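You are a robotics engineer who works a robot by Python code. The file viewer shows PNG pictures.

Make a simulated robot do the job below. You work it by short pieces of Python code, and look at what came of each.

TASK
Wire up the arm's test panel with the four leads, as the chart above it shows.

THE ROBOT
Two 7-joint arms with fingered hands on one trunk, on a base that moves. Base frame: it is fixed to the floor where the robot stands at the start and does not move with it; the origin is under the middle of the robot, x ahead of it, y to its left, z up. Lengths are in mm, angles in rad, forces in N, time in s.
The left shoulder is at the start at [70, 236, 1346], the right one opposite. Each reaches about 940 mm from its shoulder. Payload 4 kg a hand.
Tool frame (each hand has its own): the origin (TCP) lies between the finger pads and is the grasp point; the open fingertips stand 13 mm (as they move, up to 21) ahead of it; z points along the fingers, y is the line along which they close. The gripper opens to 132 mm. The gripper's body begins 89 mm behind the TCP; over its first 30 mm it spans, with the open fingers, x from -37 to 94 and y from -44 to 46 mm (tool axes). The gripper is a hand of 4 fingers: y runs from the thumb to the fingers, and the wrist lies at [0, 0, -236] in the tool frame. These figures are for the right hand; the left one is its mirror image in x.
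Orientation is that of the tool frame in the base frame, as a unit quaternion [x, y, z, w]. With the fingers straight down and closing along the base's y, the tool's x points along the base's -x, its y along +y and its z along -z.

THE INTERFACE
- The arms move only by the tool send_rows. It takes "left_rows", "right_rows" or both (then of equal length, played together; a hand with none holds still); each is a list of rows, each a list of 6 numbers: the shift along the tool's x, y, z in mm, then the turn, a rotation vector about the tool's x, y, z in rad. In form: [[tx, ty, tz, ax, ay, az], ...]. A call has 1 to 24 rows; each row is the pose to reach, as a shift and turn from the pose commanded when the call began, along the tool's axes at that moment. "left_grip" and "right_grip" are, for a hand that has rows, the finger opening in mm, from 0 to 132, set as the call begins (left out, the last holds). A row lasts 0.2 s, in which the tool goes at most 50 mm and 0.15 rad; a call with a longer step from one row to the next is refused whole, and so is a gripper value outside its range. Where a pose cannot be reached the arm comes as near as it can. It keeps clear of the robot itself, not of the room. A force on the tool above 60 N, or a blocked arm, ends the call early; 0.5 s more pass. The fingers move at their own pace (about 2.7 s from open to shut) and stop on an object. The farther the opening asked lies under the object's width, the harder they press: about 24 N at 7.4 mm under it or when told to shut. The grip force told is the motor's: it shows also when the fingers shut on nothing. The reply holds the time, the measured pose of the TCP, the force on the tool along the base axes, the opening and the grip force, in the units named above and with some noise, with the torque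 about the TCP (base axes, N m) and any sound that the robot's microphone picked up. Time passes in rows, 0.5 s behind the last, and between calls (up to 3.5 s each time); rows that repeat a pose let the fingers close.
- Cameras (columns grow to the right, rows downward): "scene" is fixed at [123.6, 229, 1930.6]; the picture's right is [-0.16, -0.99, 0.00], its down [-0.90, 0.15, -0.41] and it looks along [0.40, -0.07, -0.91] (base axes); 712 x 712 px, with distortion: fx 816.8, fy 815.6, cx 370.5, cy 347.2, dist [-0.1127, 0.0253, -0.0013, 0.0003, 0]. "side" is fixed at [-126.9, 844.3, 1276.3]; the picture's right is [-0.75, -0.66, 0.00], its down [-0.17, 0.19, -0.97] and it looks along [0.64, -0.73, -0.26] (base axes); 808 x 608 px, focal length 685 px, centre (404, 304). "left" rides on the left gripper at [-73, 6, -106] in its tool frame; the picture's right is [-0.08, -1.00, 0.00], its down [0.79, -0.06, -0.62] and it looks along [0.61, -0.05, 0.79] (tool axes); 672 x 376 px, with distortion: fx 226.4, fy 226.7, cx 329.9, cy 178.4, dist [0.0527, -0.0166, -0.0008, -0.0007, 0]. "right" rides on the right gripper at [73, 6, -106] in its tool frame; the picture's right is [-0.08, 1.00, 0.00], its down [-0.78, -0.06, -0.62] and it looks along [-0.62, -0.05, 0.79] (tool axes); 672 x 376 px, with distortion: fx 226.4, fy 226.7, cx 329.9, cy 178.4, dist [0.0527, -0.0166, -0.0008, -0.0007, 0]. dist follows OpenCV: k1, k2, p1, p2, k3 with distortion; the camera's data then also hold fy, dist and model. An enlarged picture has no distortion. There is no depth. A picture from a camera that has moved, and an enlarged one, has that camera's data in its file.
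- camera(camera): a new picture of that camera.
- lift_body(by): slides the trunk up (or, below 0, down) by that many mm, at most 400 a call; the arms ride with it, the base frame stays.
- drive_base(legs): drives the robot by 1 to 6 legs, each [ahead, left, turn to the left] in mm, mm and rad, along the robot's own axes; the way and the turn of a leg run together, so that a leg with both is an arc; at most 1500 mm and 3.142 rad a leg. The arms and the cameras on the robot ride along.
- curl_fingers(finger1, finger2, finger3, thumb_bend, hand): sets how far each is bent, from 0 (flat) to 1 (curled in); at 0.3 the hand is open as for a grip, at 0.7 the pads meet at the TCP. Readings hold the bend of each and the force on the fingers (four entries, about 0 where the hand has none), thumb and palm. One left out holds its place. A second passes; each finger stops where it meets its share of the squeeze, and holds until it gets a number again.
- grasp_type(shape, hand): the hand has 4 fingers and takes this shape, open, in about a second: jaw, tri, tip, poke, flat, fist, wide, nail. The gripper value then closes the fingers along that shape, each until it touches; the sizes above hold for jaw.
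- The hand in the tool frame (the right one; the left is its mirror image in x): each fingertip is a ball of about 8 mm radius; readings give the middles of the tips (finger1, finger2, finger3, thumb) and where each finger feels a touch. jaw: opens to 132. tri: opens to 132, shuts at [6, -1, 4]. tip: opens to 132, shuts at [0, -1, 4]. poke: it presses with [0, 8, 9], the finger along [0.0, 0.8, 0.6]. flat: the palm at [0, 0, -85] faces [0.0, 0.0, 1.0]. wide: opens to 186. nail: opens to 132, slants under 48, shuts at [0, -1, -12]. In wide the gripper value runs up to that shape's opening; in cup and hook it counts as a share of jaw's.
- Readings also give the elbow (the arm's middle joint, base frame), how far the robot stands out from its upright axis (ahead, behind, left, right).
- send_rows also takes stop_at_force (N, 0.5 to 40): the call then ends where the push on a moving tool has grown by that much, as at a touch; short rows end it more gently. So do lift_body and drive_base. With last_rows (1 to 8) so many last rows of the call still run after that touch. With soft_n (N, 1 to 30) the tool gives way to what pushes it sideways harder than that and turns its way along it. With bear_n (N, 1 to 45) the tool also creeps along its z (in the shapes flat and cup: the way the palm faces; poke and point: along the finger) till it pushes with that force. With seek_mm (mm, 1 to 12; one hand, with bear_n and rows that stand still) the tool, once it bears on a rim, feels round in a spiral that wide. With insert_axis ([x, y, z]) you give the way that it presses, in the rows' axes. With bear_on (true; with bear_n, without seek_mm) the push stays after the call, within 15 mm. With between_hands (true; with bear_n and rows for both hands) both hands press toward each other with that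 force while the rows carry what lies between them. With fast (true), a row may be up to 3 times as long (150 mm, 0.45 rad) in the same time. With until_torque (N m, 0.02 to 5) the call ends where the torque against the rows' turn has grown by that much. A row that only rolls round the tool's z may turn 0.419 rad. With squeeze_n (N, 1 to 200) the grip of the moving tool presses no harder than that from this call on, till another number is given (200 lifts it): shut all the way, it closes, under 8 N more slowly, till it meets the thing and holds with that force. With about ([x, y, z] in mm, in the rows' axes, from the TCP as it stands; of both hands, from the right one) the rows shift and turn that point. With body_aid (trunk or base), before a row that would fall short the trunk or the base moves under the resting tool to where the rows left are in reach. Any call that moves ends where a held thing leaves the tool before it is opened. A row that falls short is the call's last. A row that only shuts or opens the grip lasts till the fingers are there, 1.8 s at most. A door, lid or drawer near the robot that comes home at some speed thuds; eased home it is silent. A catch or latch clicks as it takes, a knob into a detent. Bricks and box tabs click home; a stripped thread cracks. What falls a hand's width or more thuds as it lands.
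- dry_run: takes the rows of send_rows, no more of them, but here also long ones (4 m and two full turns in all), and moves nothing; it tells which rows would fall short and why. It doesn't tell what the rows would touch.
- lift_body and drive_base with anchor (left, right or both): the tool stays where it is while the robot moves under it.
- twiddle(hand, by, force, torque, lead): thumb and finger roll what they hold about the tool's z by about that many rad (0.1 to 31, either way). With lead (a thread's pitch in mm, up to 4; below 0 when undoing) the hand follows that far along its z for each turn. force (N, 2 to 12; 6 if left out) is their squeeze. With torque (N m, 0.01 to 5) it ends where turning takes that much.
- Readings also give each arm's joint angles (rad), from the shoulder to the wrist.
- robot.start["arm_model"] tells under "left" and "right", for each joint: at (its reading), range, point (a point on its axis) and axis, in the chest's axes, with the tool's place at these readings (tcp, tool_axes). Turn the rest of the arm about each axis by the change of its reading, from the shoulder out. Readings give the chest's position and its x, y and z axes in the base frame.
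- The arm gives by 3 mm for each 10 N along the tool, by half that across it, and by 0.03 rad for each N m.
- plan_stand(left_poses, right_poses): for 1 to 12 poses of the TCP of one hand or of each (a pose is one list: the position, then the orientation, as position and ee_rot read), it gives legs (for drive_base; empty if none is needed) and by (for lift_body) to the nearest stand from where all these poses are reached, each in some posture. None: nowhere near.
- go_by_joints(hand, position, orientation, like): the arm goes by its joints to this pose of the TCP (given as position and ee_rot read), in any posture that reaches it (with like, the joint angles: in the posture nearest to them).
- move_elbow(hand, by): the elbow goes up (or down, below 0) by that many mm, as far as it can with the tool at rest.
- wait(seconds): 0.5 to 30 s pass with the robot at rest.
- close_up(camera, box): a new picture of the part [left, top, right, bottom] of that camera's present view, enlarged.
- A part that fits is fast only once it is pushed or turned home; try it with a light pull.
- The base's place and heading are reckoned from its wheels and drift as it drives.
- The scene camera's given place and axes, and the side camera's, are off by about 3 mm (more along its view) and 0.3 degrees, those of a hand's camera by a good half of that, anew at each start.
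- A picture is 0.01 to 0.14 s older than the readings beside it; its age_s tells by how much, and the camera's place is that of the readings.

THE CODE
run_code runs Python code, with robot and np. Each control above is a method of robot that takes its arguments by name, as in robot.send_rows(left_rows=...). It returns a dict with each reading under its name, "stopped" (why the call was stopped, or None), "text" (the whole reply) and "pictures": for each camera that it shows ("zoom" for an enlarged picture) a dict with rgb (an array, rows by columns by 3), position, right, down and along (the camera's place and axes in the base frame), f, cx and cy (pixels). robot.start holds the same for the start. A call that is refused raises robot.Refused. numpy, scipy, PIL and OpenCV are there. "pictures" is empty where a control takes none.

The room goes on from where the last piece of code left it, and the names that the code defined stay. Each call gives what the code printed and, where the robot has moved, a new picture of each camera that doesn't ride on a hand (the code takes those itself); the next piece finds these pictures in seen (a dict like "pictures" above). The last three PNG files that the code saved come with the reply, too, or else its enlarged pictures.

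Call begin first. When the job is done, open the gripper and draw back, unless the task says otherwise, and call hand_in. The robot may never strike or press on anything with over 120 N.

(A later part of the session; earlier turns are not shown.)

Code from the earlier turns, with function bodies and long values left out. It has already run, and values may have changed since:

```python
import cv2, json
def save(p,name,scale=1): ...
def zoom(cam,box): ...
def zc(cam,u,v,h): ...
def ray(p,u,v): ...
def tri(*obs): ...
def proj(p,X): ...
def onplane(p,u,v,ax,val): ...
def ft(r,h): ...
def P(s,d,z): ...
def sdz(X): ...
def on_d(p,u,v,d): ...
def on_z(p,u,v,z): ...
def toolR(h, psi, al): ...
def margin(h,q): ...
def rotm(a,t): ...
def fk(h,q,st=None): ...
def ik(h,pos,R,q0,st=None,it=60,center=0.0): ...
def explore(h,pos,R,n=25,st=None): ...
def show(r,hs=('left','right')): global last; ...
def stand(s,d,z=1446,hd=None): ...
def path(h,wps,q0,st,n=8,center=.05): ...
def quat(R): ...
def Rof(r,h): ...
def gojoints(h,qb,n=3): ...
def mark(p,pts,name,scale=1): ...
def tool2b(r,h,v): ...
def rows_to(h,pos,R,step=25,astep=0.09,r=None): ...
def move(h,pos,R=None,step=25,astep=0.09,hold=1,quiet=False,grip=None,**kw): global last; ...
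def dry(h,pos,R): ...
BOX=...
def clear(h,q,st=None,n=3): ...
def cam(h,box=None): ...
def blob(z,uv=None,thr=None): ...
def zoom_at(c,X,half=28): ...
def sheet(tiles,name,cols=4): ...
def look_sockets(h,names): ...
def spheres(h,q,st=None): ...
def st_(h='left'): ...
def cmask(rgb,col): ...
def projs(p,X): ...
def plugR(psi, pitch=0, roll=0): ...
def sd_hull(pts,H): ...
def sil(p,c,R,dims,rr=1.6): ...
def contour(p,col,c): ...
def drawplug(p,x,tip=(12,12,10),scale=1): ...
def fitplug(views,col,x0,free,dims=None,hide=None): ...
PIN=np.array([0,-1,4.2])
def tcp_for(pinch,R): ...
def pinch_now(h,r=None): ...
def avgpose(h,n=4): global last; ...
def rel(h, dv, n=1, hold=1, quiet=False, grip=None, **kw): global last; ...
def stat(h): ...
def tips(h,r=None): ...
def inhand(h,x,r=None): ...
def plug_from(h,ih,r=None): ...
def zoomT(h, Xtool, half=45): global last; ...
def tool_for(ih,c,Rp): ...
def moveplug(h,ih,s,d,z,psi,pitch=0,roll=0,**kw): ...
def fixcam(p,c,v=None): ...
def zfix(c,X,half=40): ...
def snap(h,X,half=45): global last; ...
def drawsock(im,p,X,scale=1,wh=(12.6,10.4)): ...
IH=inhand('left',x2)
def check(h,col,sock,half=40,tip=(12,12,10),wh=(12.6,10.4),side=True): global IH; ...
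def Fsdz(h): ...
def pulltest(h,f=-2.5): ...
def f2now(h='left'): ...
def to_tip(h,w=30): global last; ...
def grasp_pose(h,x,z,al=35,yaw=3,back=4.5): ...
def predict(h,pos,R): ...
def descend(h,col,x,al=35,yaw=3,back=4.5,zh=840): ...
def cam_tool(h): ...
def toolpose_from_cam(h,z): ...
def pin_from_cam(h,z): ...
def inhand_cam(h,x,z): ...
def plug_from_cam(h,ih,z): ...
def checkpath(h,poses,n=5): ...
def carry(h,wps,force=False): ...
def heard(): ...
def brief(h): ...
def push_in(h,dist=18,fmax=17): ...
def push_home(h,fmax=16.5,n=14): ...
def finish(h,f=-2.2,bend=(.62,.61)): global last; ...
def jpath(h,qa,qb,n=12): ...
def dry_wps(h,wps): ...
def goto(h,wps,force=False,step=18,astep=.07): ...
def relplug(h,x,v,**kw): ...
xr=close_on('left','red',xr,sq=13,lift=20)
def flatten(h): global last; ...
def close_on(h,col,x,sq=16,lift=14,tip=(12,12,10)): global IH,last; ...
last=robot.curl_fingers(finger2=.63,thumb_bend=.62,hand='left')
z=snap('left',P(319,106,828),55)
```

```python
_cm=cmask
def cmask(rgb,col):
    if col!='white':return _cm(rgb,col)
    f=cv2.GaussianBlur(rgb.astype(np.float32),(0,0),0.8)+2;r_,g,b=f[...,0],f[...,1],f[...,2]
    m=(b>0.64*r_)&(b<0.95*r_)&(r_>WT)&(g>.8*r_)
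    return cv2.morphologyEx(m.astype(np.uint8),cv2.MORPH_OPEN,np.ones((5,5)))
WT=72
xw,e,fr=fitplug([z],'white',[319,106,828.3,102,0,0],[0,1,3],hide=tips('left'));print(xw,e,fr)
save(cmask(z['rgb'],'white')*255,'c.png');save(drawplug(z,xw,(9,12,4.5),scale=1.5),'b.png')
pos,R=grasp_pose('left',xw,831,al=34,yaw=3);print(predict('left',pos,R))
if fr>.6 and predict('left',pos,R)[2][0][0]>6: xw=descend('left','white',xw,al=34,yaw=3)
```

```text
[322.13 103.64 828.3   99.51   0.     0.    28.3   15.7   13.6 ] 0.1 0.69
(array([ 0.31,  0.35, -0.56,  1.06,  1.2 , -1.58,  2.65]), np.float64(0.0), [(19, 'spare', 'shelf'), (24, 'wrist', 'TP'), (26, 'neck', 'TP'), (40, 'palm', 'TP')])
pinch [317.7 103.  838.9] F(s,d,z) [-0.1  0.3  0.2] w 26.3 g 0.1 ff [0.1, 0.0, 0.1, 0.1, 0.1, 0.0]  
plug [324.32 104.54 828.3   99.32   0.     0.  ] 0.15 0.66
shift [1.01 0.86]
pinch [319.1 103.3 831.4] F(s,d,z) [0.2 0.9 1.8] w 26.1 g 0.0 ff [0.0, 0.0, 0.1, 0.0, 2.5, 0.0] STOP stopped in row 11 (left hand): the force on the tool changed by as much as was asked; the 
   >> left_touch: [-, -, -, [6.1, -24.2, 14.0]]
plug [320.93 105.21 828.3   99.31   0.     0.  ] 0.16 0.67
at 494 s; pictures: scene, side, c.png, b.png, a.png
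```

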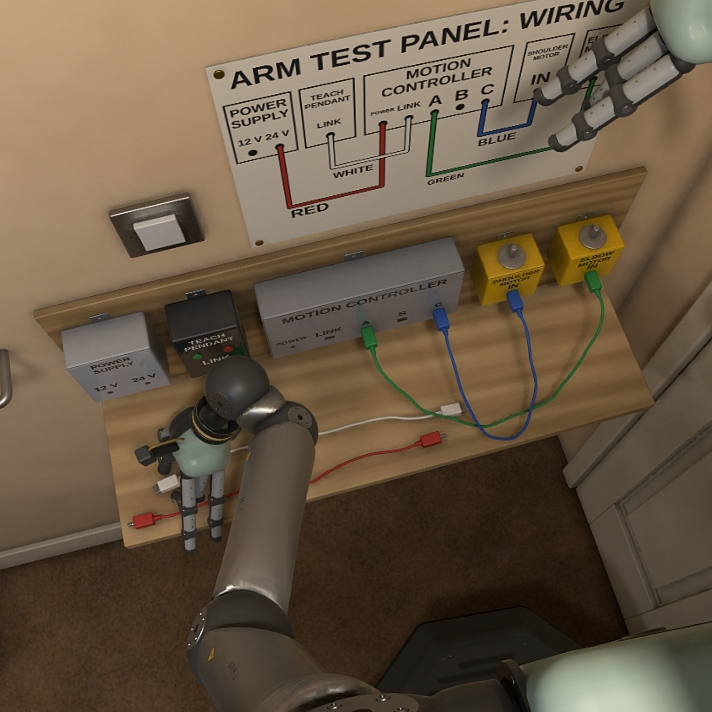

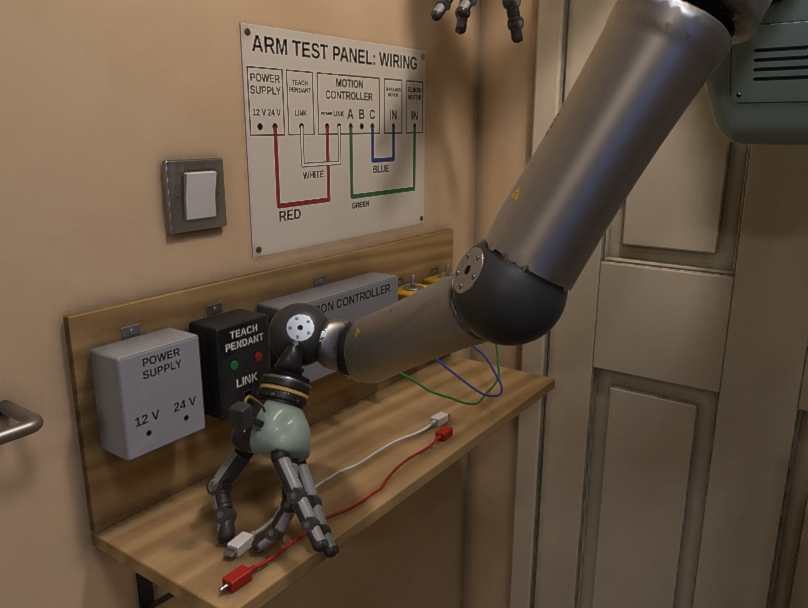

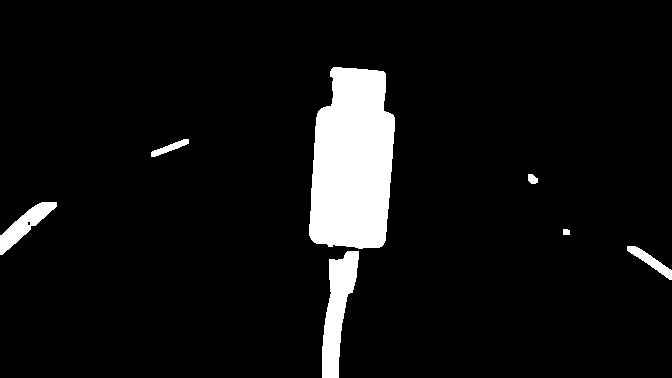

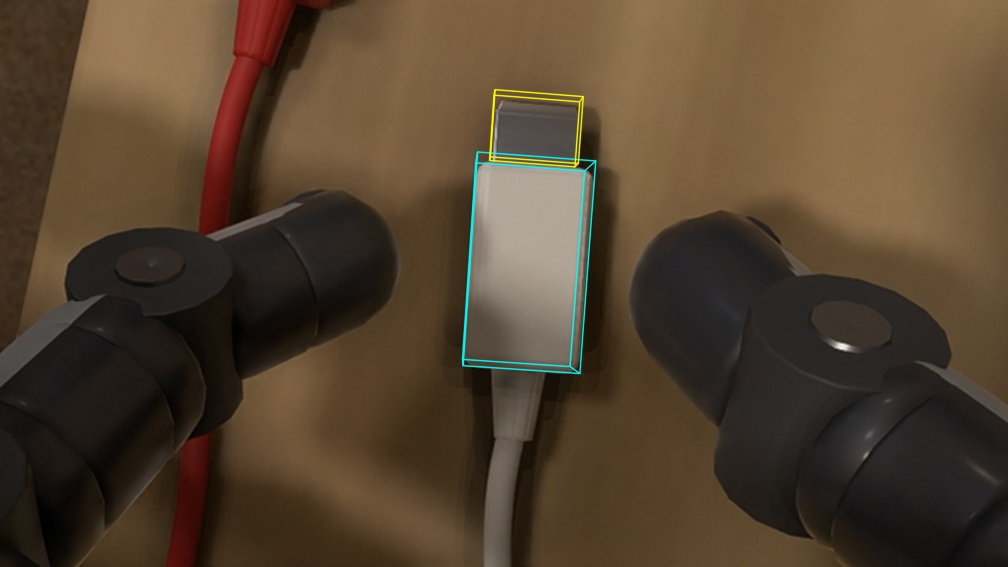

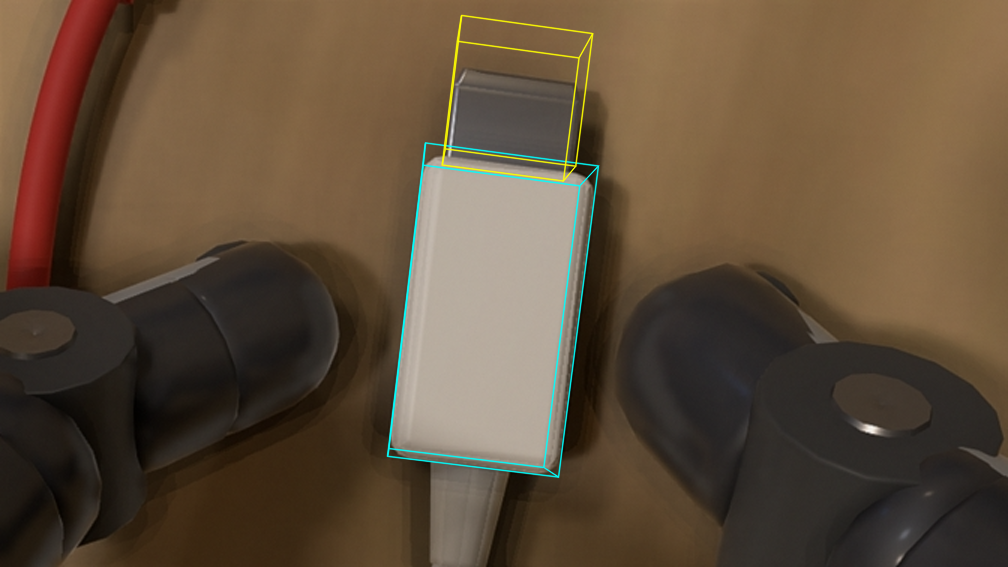

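```python
TW=(8,11.5,4.5)
xw=close_on('left','white',xw,sq=17,lift=20,tip=TW)
carry('left',[(350,90,860,85),(395,82,866,78)])
save(cam('left'),'b.png',1.5)
```

```text
pinch [317.6 104.6 830.7] F(s,d,z) [0.5 1.1 1.7] w 11.5 g 11.8 ff [0.1, 10.5, 1.4, 0.0, 12.1, 0.1]  
   >> left_touch: [-, [0.2, 8.1, 4.9], [26.0, 76.6, 0.9], [0.6, -8.9, 5.0]]
pinch [317.8 104.3 830.6] F(s,d,z) [0.9 0.7 1.5] w 103.0 g 12.2 ff [0.0, 11.1, 0.0, 0.0, 12.3, 0.1]  
   >> left_touch: [-, [0.3, 7.3, 4.9], -, [1.9, -9.7, 4.6]]
fingers [[-23.5, 100.1, -10.2], [0.5, 13.6, 4.4], [22.5, 98.4, -9.3], [0.2, -15.1, 2.5]] [0.04, 0.67, 0.03, 0.66] 103.0 [0.0, 11.1, 0.0, 0.0, 12.3, 0.1]
plug [320.44 106.16 828.82 101.3    0.     0.  ] 0.45 0.48
in hand [-1.43 -0.85  9.42]
pinch [318.7 105.5 853. ] F(s,d,z) [-0.9  0.1  0.3] w 103.1 g 11.6 ff [0.0, 10.9, 0.0, 0.0, 10.9, 0.1]  
   >> left_touch: [-, [0.0, 8.2, 5.3], -, [-0.2, -7.8, 3.8]]
  path [344.  91. 867.] (28, 'wrist', 'TP') ikerr 0.0 margin 0.34
  path [389.  84. 873.] (41, 'spare', 'shelf') ikerr 0.0 margin 0.53
plug [350.5  88.8 858.8  85.   -0.1   0. ] q [0.192, 0.452, -0.494, 1.312, 1.133, -1.518, 2.454] [(41, 'spare', 'shelf'), (46, 'neck', 'TP')] ff [0.0, 10.9, 0.0, 0.1, 10.9, 0.0]
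plug [394.3  82.7 865.4  78.   -0.1  -0.1] q [0.091, 0.421, -0.239, 1.381, 0.953, -1.368, 2.335] [(46, 'spare', 'shelf'), (48, 'palm', 'PS')] ff [0.1, 10.9, 0.0, 0.0, 10.9, 0.1]
at 504 s; pictures: scene, side, a.png, b.png
```

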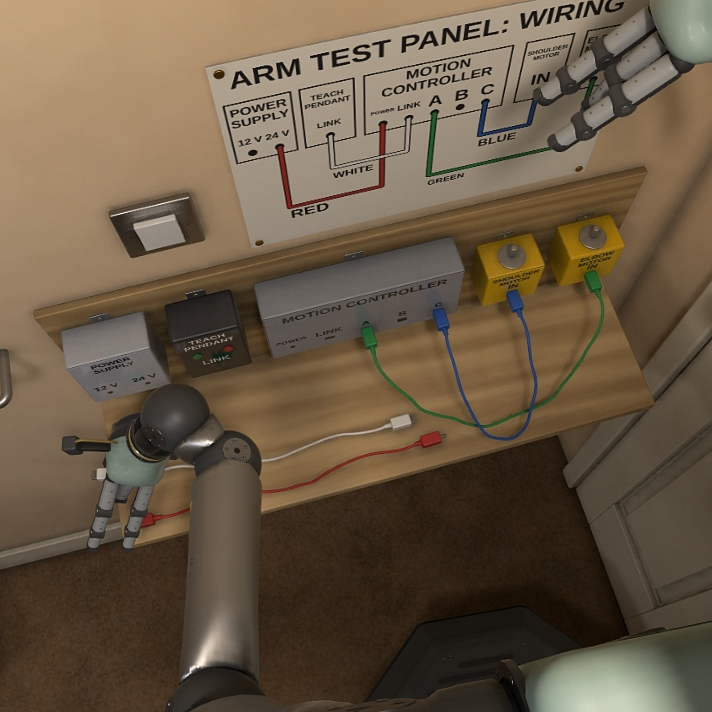

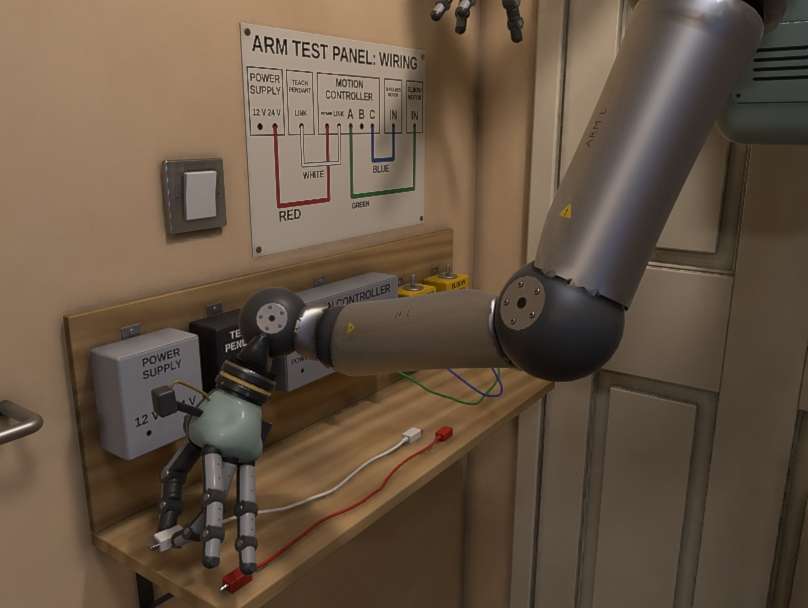

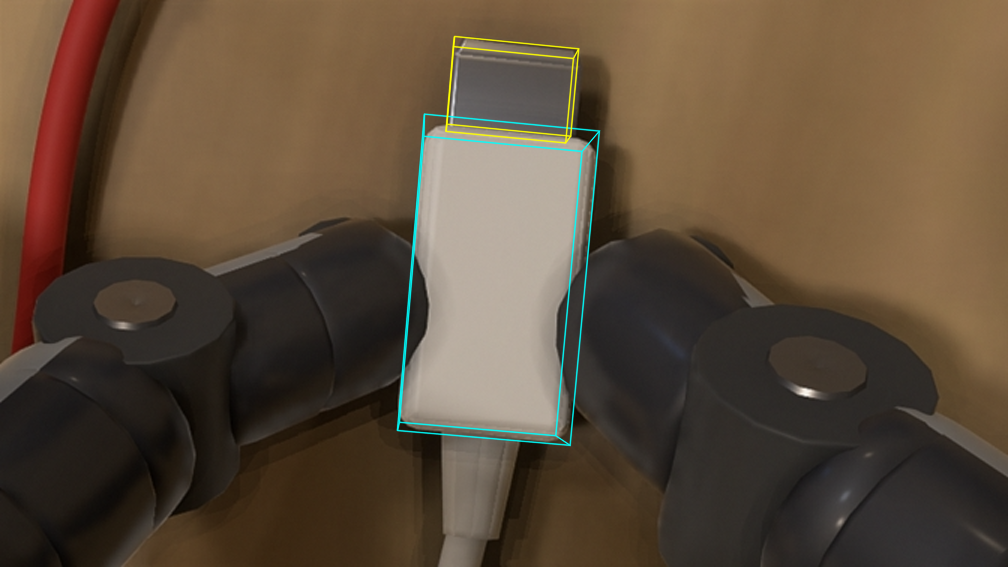

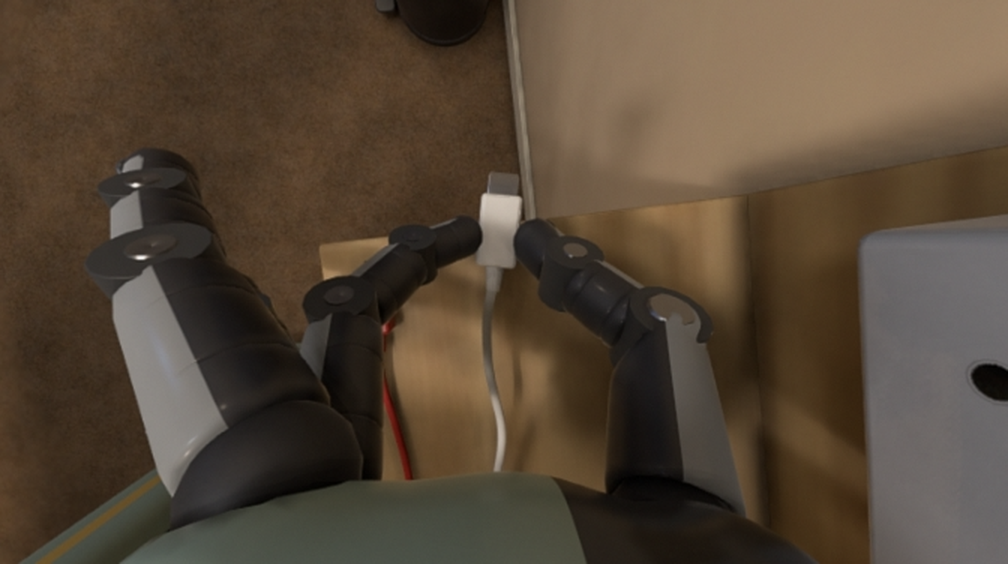

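```python
sc_=fixcam(seen['scene'],'scene');sd_=fixcam(seen['side'],'side')
for a_,b_ in [((37,423),(5,393)),((8,407),(3,355))]:
    X,e=tri((sd_,*a_),(sc_,*b_));print(sdz(X),e)
print([on_z(sc_,*uv,1000).round() for uv in[(4,352),(8,395),(0,405)]])
save(zoom('scene',[0,320,120,440]),'a.png')
print(on_z(sc_,401,422,835))
```

```text
[466.04  -5.64 999.89] [1.83, 1.83]
[ 465.17  -58.97 1001.73] [0.52, 0.52]
[array([ 464.,  -63., 1000.]), array([ 464.,   -3., 1000.]), array([ 475.,    7., 1000.])]
[-15.7  105.89 835.  ]
at 504 s; pictures: a.png
```

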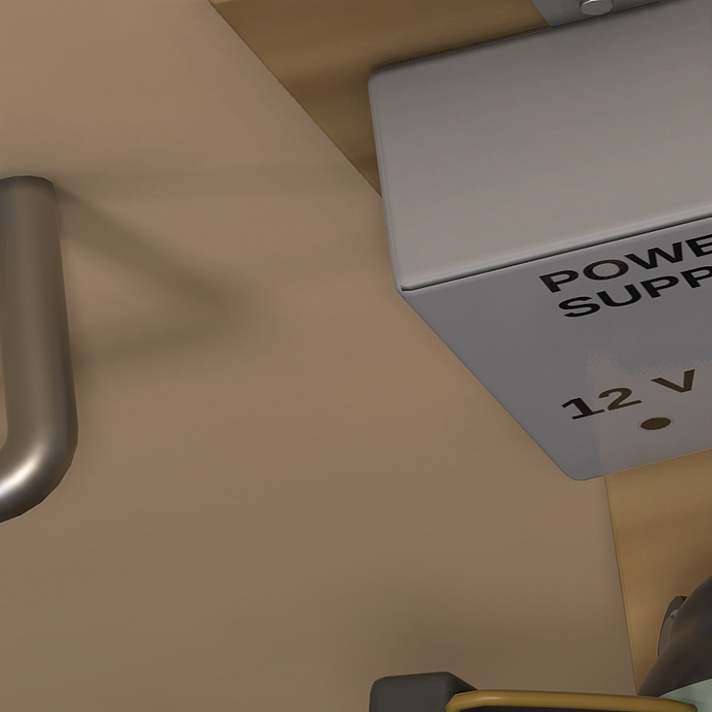

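```python
BOX['handle']=([455,-62,985],[900,16,1015])
carry('left',[(442,76,866,78),(385,72,905,50),(320,62,940,20)])
r=robot.curl_fingers(finger2=.74,thumb_bend=.74,hand='left');last=r;stat('left');ft(r,'left')
save(cam('left'),'b.png',1.5)
```

```text
path [436.  78. 873.] (41, 'palm', 'PS') ikerr 0.0 margin 0.66
  path [380.  77. 912.] (47, 'palm', 'PS') ikerr 0.0 margin 0.73
  path [318.  68. 947.] (56, 'cam', 'PS') ikerr 0.0 margin 0.45
plug [442.3  74.8 864.4  78.2  -0.1   0.1] q [0.091, 0.396, -0.058, 1.326, 0.789, -1.29, 2.327] [(42, 'palm', 'PS'), (46, 'neck', 'PS')] ff [0.0, 10.9, 0.0, 0.0, 10.9, 0.1]
plug [385.4  72.2 907.5  49.8   0.2   0.1] q [-0.14, 0.33, 0.089, 1.721, 0.51, -1.225, 2.073] [(62, 'cam', 'PS'), (71, 'palm', 'PS')] ff [0.0, 10.8, 0.0, 0.0, 10.7, 0.1]
plug [319.7  62.9 938.2  19.9  -0.1  -0. ] q [-0.168, 0.052, 0.447, 1.913, -0.185, -1.175, 1.847] [(59, 'cam', 'PS'), (83, 'palm', 'PS')] ff [0.0, 10.8, 0.1, 0.1, 10.7, 0.0]
pinch [318.   66.7 941.7] F(s,d,z) [ 0.2 -0.   0.2] w 105.1 g 8.8 ff [0.1, 8.7, 0.0, 0.0, 8.6, 0.0]  
   >> left_touch: [-, [0.1, 11.1, 4.1], -, [-0.1, -5.6, 4.6]]
fingers [[-23.1, 104.7, -13.5], [0.2, 15.9, 6.1], [23.3, 100.8, -10.1], [0.5, -13.4, 4.2]] [0.0, 0.65, 0.03, 0.69] 105.1 [0.1, 8.7, 0.0, 0.0, 8.6, 0.0]
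at 511 s; pictures: scene, side, b.png
```

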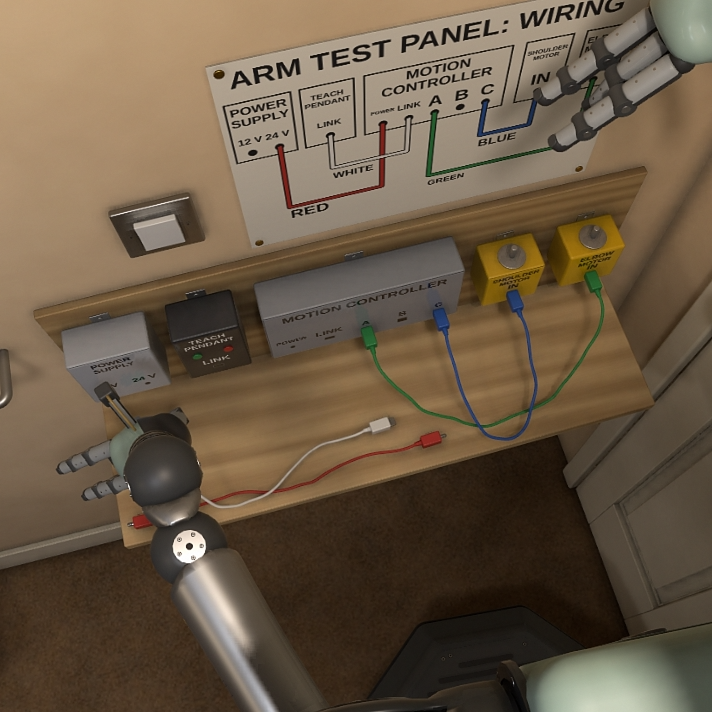

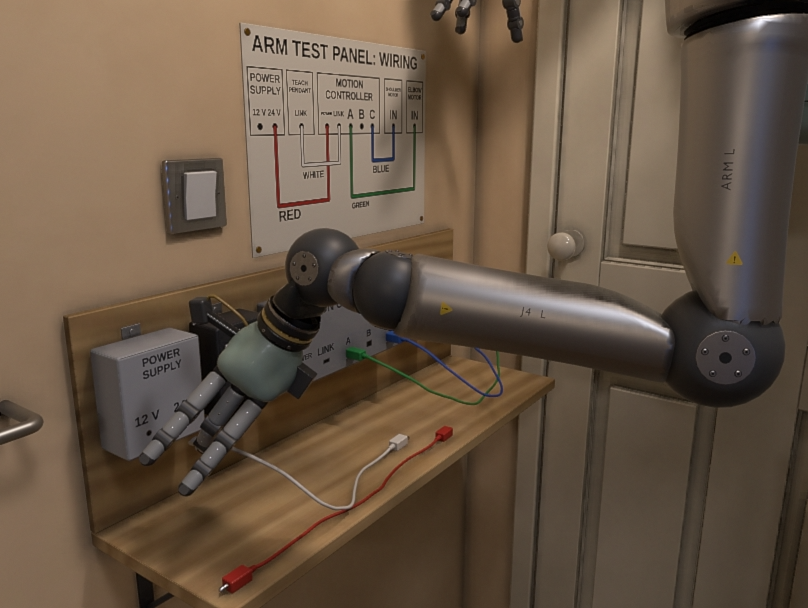

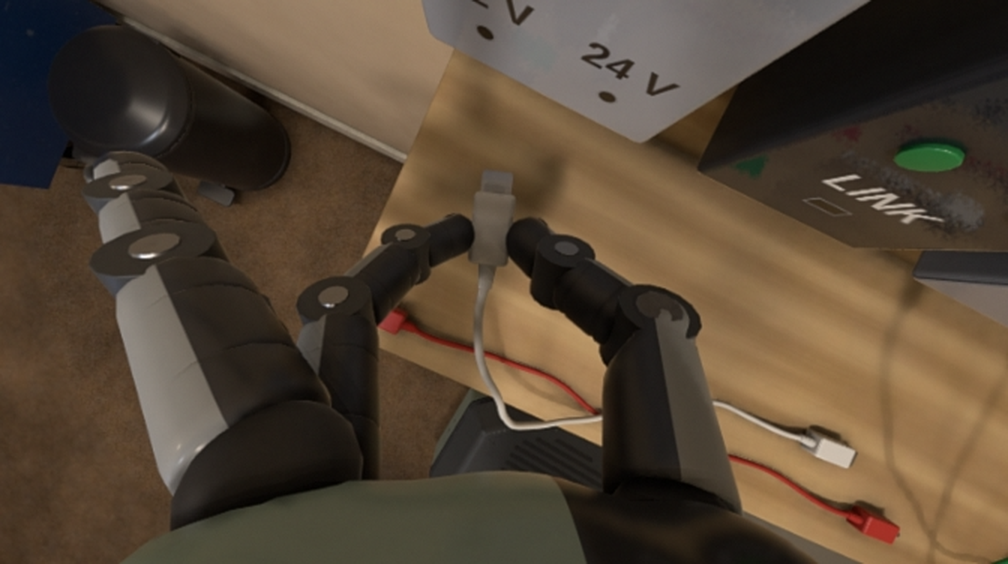

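```python
rel('left',(0,0,0),n=1,hold=3,squeeze_n=30);ft(last,'left')
if last['left_finger forces'][1]<13:
    last=robot.curl_fingers(finger2=.76,thumb_bend=.74,hand='left');stat('left');ft(last,'left')
last=robot.wait(seconds=1);stat('left');ft(last,'left')
x=plug_from('left',IH);z=snap('left',P(*x[:3]),45);save(z,'a.png',1.5);save(cmask(z['rgb'],'white')*255,'c.png')
```

```text
pinch [318.   66.7 941.7] F(s,d,z) [ 0.5 -0.3  0.2] w 100.8 g 7.9 ff [0.1, 7.9, 0.0, 0.0, 7.9, 0.0]  
   >> left_touch: [-, [0.1, 12.8, 5.7], -, [0.0, -2.7, 4.2]]
fingers [[-23.5, 103.5, -13.2], [-0.2, 19.2, 7.4], [23.3, 102.6, -12.6], [0.0, -10.5, 3.8]] [0.01, 0.63, 0.01, 0.7] 100.8 [0.1, 7.9, 0.0, 0.0, 7.9, 0.0]
pinch [318.   66.7 941.7] F(s,d,z) [0.2 0.5 0. ] w 89.1 g 13.8 ff [0.0, 13.9, 0.0, 0.0, 13.9, 0.0]  
   >> left_touch: [-, [0.6, 24.4, 6.4], -, [-0.3, 9.2, 0.6]]
fingers [[-22.8, 104.7, -14.2], [-0.4, 28.1, 8.8], [23.3, 102.6, -12.6], [-0.8, 2.6, -2.9]] [0.0, 0.57, 0.01, 0.77] 89.1 [0.0, 13.9, 0.0, 0.0, 13.9, 0.0]
pinch [318.   66.7 941.7] F(s,d,z) [-1.   0.4  0. ] w 87.5 g 12.8 ff [0.0, 13.5, 0.0, 0.0, 13.4, 0.0]  
   >> left_touch: [-, [-0.1, 25.5, 7.0], -, [-0.7, 10.0, -0.3]]
fingers [[-22.8, 104.7, -14.2], [-0.4, 28.1, 8.8], [23.3, 102.6, -12.6], [-0.1, 5.1, -3.3]] [0.0, 0.57, 0.01, 0.77] 87.5 [0.0, 13.5, 0.0, 0.0, 13.4, 0.0]
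at 515 s; pictures: scene, side, a.png, c.png
```

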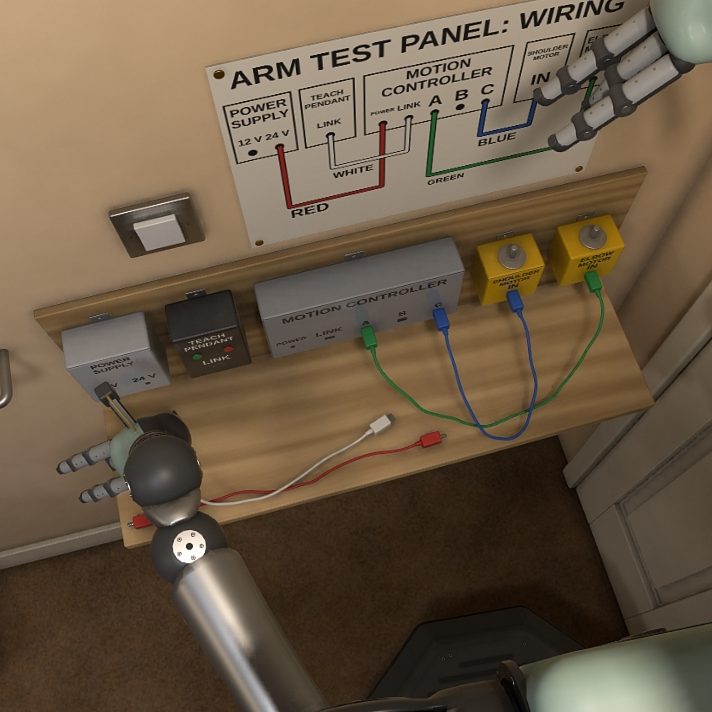

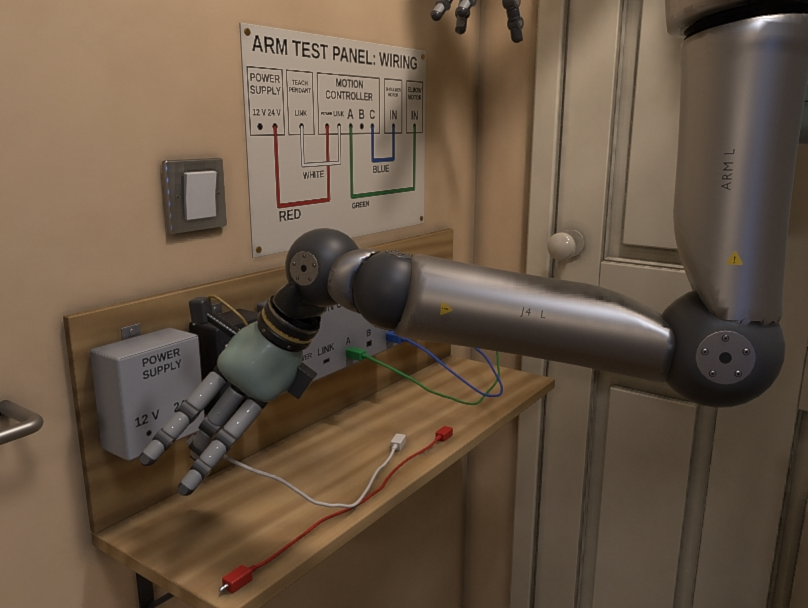

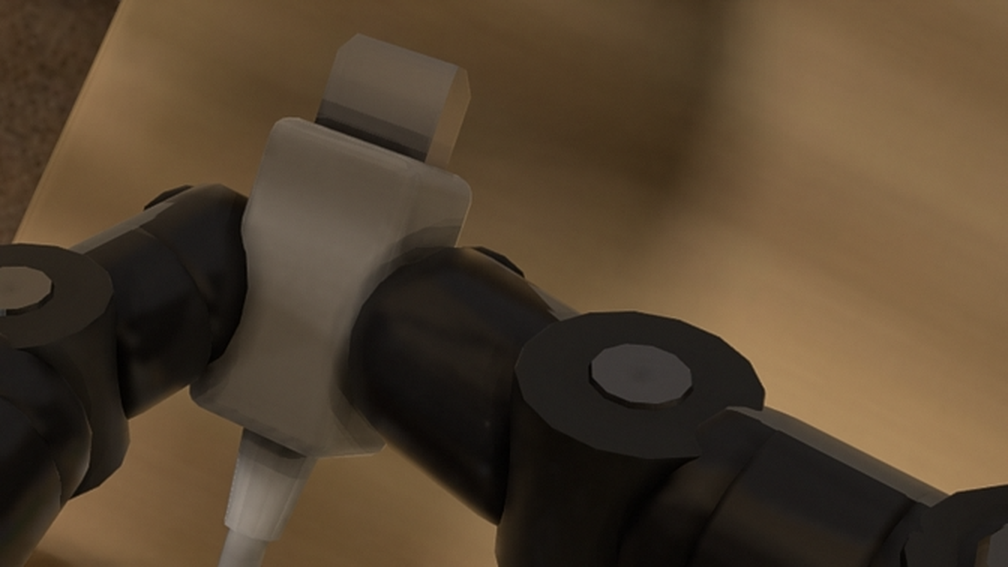

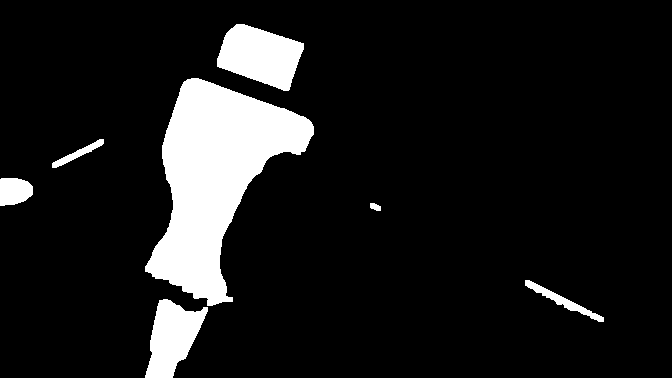

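```python
goto('left',[(330,66,900,45,34),(335,62,856,62,34)],step=10,astep=.05)
stat('left');ft(last,'left')
rel('left',(0,0,-24),n=24,hold=0,stop_at_force=2)
save(cam('left'),'a.png',1.5);save(zfix('side',P(338,78,835),45),'b.png')
```

```text
path [329.  68. 903.] (52, 'cam', 'PS') ikerr 0.0 margin 0.71
  path [333.  64. 859.] (30, 'spare', 'shelf') ikerr 0.0 margin 0.65
at [328.6  65.4 901.8] 0.3 [-0.143, 0.305, 0.009, 1.742, 0.508, -1.199, 2.042] [(52, 'cam', 'PS'), (68, 'palm', 'PS')]
at [336.8  62.3 854.1] 0.3 [0.019, 0.33, -0.197, 1.464, 0.81, -1.206, 2.196] [(29, 'spare', 'shelf'), (49, 'palm', 'PS')]
pinch [336.8  62.3 854.1] F(s,d,z) [ 0.7 -0.6 -1. ] w 84.7 g 12.7 ff [0.1, 12.6, 0.0, 0.0, 12.3, 0.0]  
   >> left_touch: [-, [0.1, 27.0, 5.2], -, [-0.4, 13.2, -2.3]]
fingers [[-22.8, 104.7, -14.2], [-0.2, 28.1, 8.7], [23.3, 102.6, -12.6], [-0.3, 7.5, -5.2]] [0.0, 0.57, 0.01, 0.78] 84.7 [0.1, 12.6, 0.0, 0.0, 12.3, 0.0]
pinch [336.3  61.3 833.2] F(s,d,z) [0.  0.4 1.1] w 84.7 g 13.4 ff [0.0, 14.2, 0.0, 0.0, 13.0, 0.0] STOP stopped in row 24 (left hand): the force on the tool changed by as much as was asked; the 
   >> left_touch: [-, [-0.1, 26.3, 8.4], -, [-0.1, 12.6, 0.6]]
at 524 s; pictures: scene, side, a.png, b.png
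```

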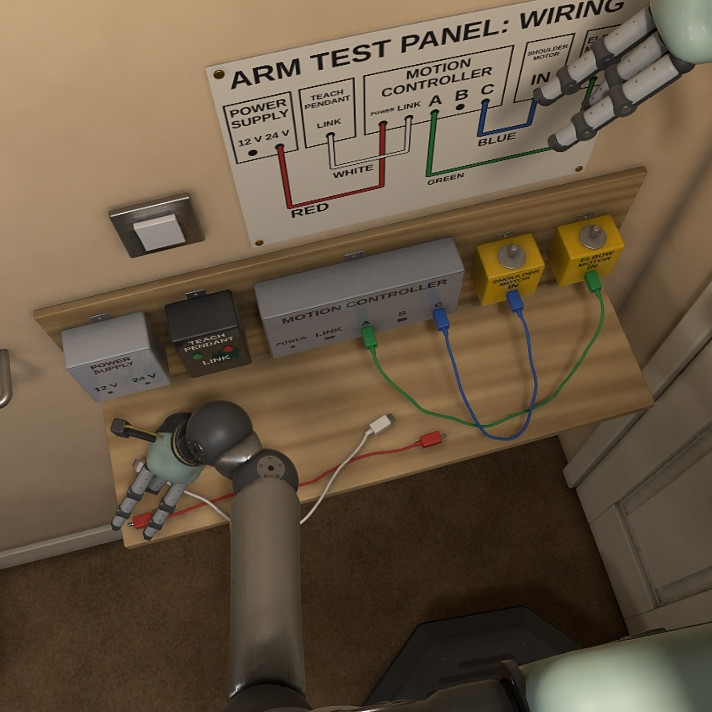

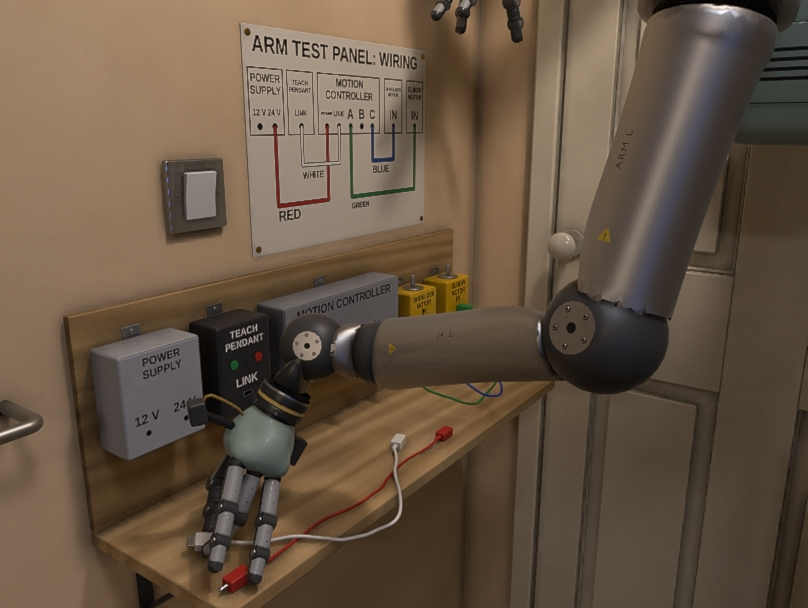

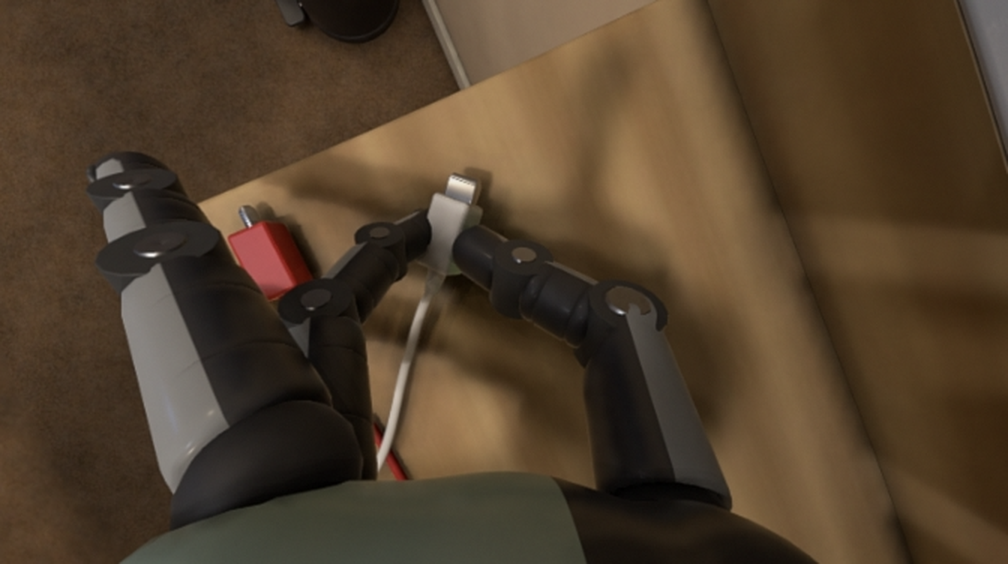

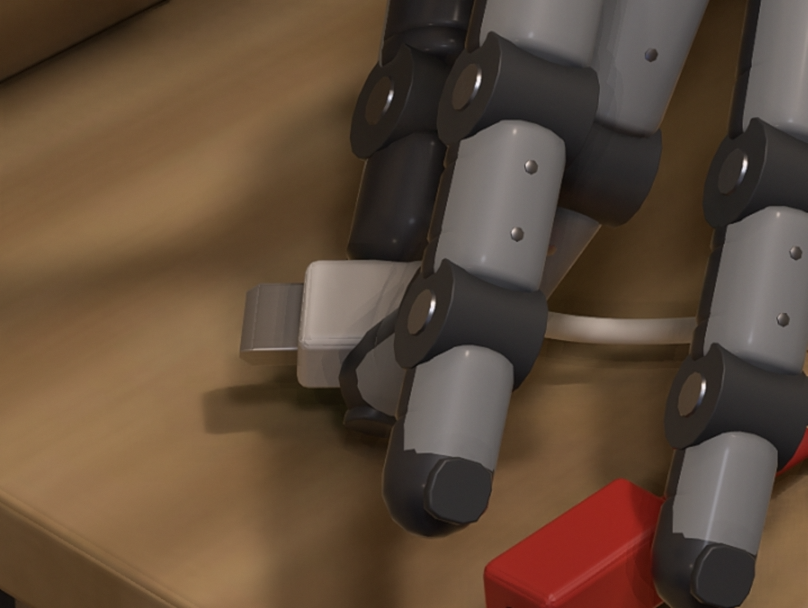

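```python
last=robot.curl_fingers(finger2=.53,thumb_bend=.72,hand='left');stat('left');ft(last,'left')
rel('left',(0,0,26),n=5,hold=1,squeeze_n=16)
to_tip('left',26)
goto('left',[(342,80,858,58,34)])
z=snap('left',P(343,79,828),55);save(z,'a.png',1.5);save(cam('left'),'b.png',1.5)
```

```text
pinch [336.4  61.4 832.8] F(s,d,z) [ 0.5 -0.6  0.2] w 95.3 g 0.0 ff [0.1, 0.0, 0.0, 0.0, 0.0, 0.0]  
fingers [[-22.8, 104.7, -14.2], [0.2, 34.3, 7.5], [23.3, 102.6, -12.6], [0.5, -2.9, 1.0]] [0.0, 0.54, 0.01, 0.73] 95.3 [0.1, 0.0, 0.0, 0.0, 0.0, 0.0]
pinch [335.1  62.9 858.9] F(s,d,z) [-0.2 -0.3 -0.3] w 99.8 g 0.1 ff [0.0, 0.1, 0.1, 0.0, 0.0, 0.0]  
tip [[-23.4, 101.8, -11.0], [-0.1, 19.5, 5.7], [22.8, 101.1, -10.8], [-0.1, -20.4, 2.6]] [0.03, 0.63, 0.02, 0.63] 24.3 [0.1, 0.0, 0.0, 0.1, 0.0, 0.0]
  path [341.  82. 861.] (33, 'spare', 'shelf') ikerr 0.0 margin 0.72
at [342.1  78.6 860. ] 0.2 [-0.07, 0.316, -0.112, 1.559, 0.737, -1.175, 2.135] [(34, 'spare', 'shelf'), (66, 'cam', 'PS')]
at 531 s; pictures: scene, side, a.png, b.png
```

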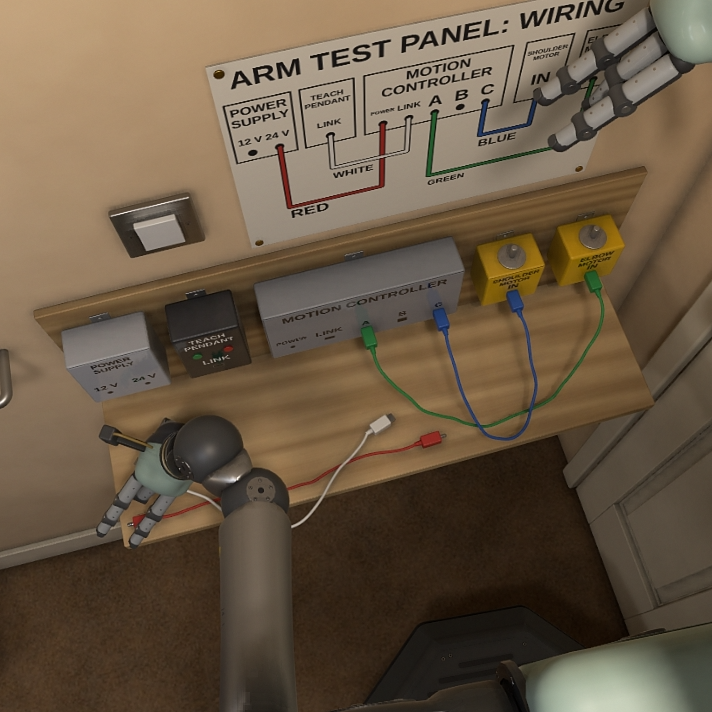

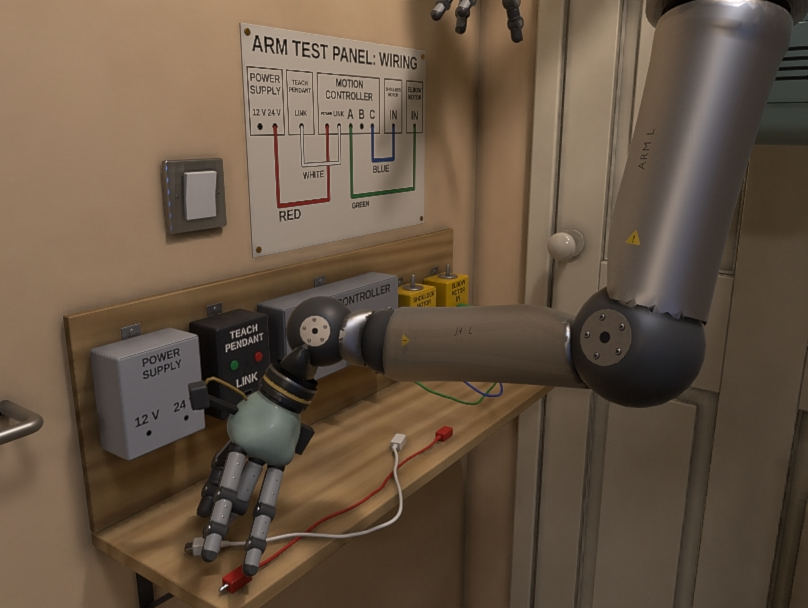

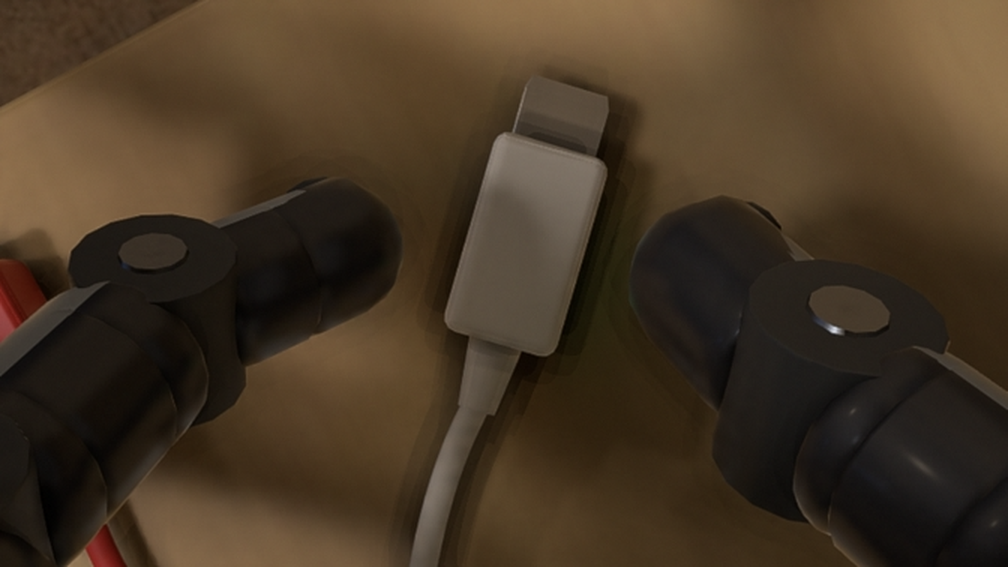

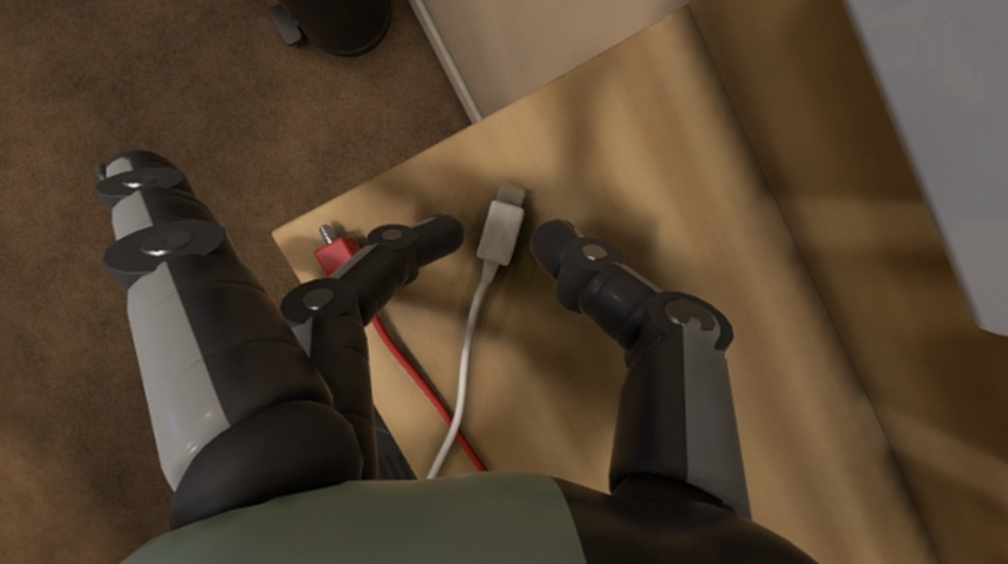

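```python
WT=62
xw,e,fr=fitplug([z],'white',[344,78,828.3,48,0,0],[0,1,3],hide=tips('left'));print(xw,e,fr)
zs=zfix('side',P(*xw[:3]),35);save(drawplug(zs,xw,TW),'c.png')
def close_on(h,col,x,sq=17,lift=14,tip=(12,12,10)):
    global last,IH
    rel(h,(0,0,0.3),hold=2,grip=21,quiet=True)
    rel(h,(0,0,0),hold=5,grip=0,squeeze_n=sq)
    for i in range(4):
        if last[h+'_gripper_force']>sq-1.5:break
        rel(h,(0,0,0),hold=2,quiet=True);print('   grip',last[h+'_gripper_force'],last[h+'_finger forces'],last[h+'_bend'])
    flatten(h);last=robot.wait(seconds=.5);stat(h);ft(last,h)
    z=snap(h,P(*x[:3]),45);T,R=toolpose_from_cam(h,z);x=x.copy();x[2]=(T+R@PIN)[2]-3.5
    x,e,fr=fitplug([z],col,x,[0,1,3],hide=tips(h));print('plug',x[:6],e,fr)
    IH=inhand_cam(h,x,z);print('in hand',IH[0]);save(drawplug(z,x,tip,scale=1.5),'a.png')
    rel(h,(0,0,lift),n=4,hold=1)
    return x
if fr>.5: xw=descend('left','white',xw,al=34,yaw=3)
```

```text
[346.53  74.05 828.3   45.09   0.     0.    28.3   15.7   13.6 ] 0.25 0.6
pinch [343.1  78.4 840.2] F(s,d,z) [ 0.3 -0.7  0.2] w 25.1 g 0.1 ff [0.0, 0.0, 0.1, 0.1, 0.0, 0.0]  
plug [344.26  76.19 828.3   45.75   0.     0.  ] 0.08 0.76
shift [-1.49  0.86]
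pinch [341.1  78.6 831.7] F(s,d,z) [-0.2 -0.1  0.2] w 25.6 g 0.1 ff [0.0, 0.0, 0.0, 0.1, 1.0, 0.1] STOP stopped in row 11 (left hand): the force on the tool changed by as much as was asked; the 
   >> left_touch: [-, -, -, [6.6, -25.3, 14.5]]
plug [344.14  74.92 828.3   45.71   0.     0.  ] 0.13 0.62
at 537 s; pictures: scene, side, c.png, a.png
```

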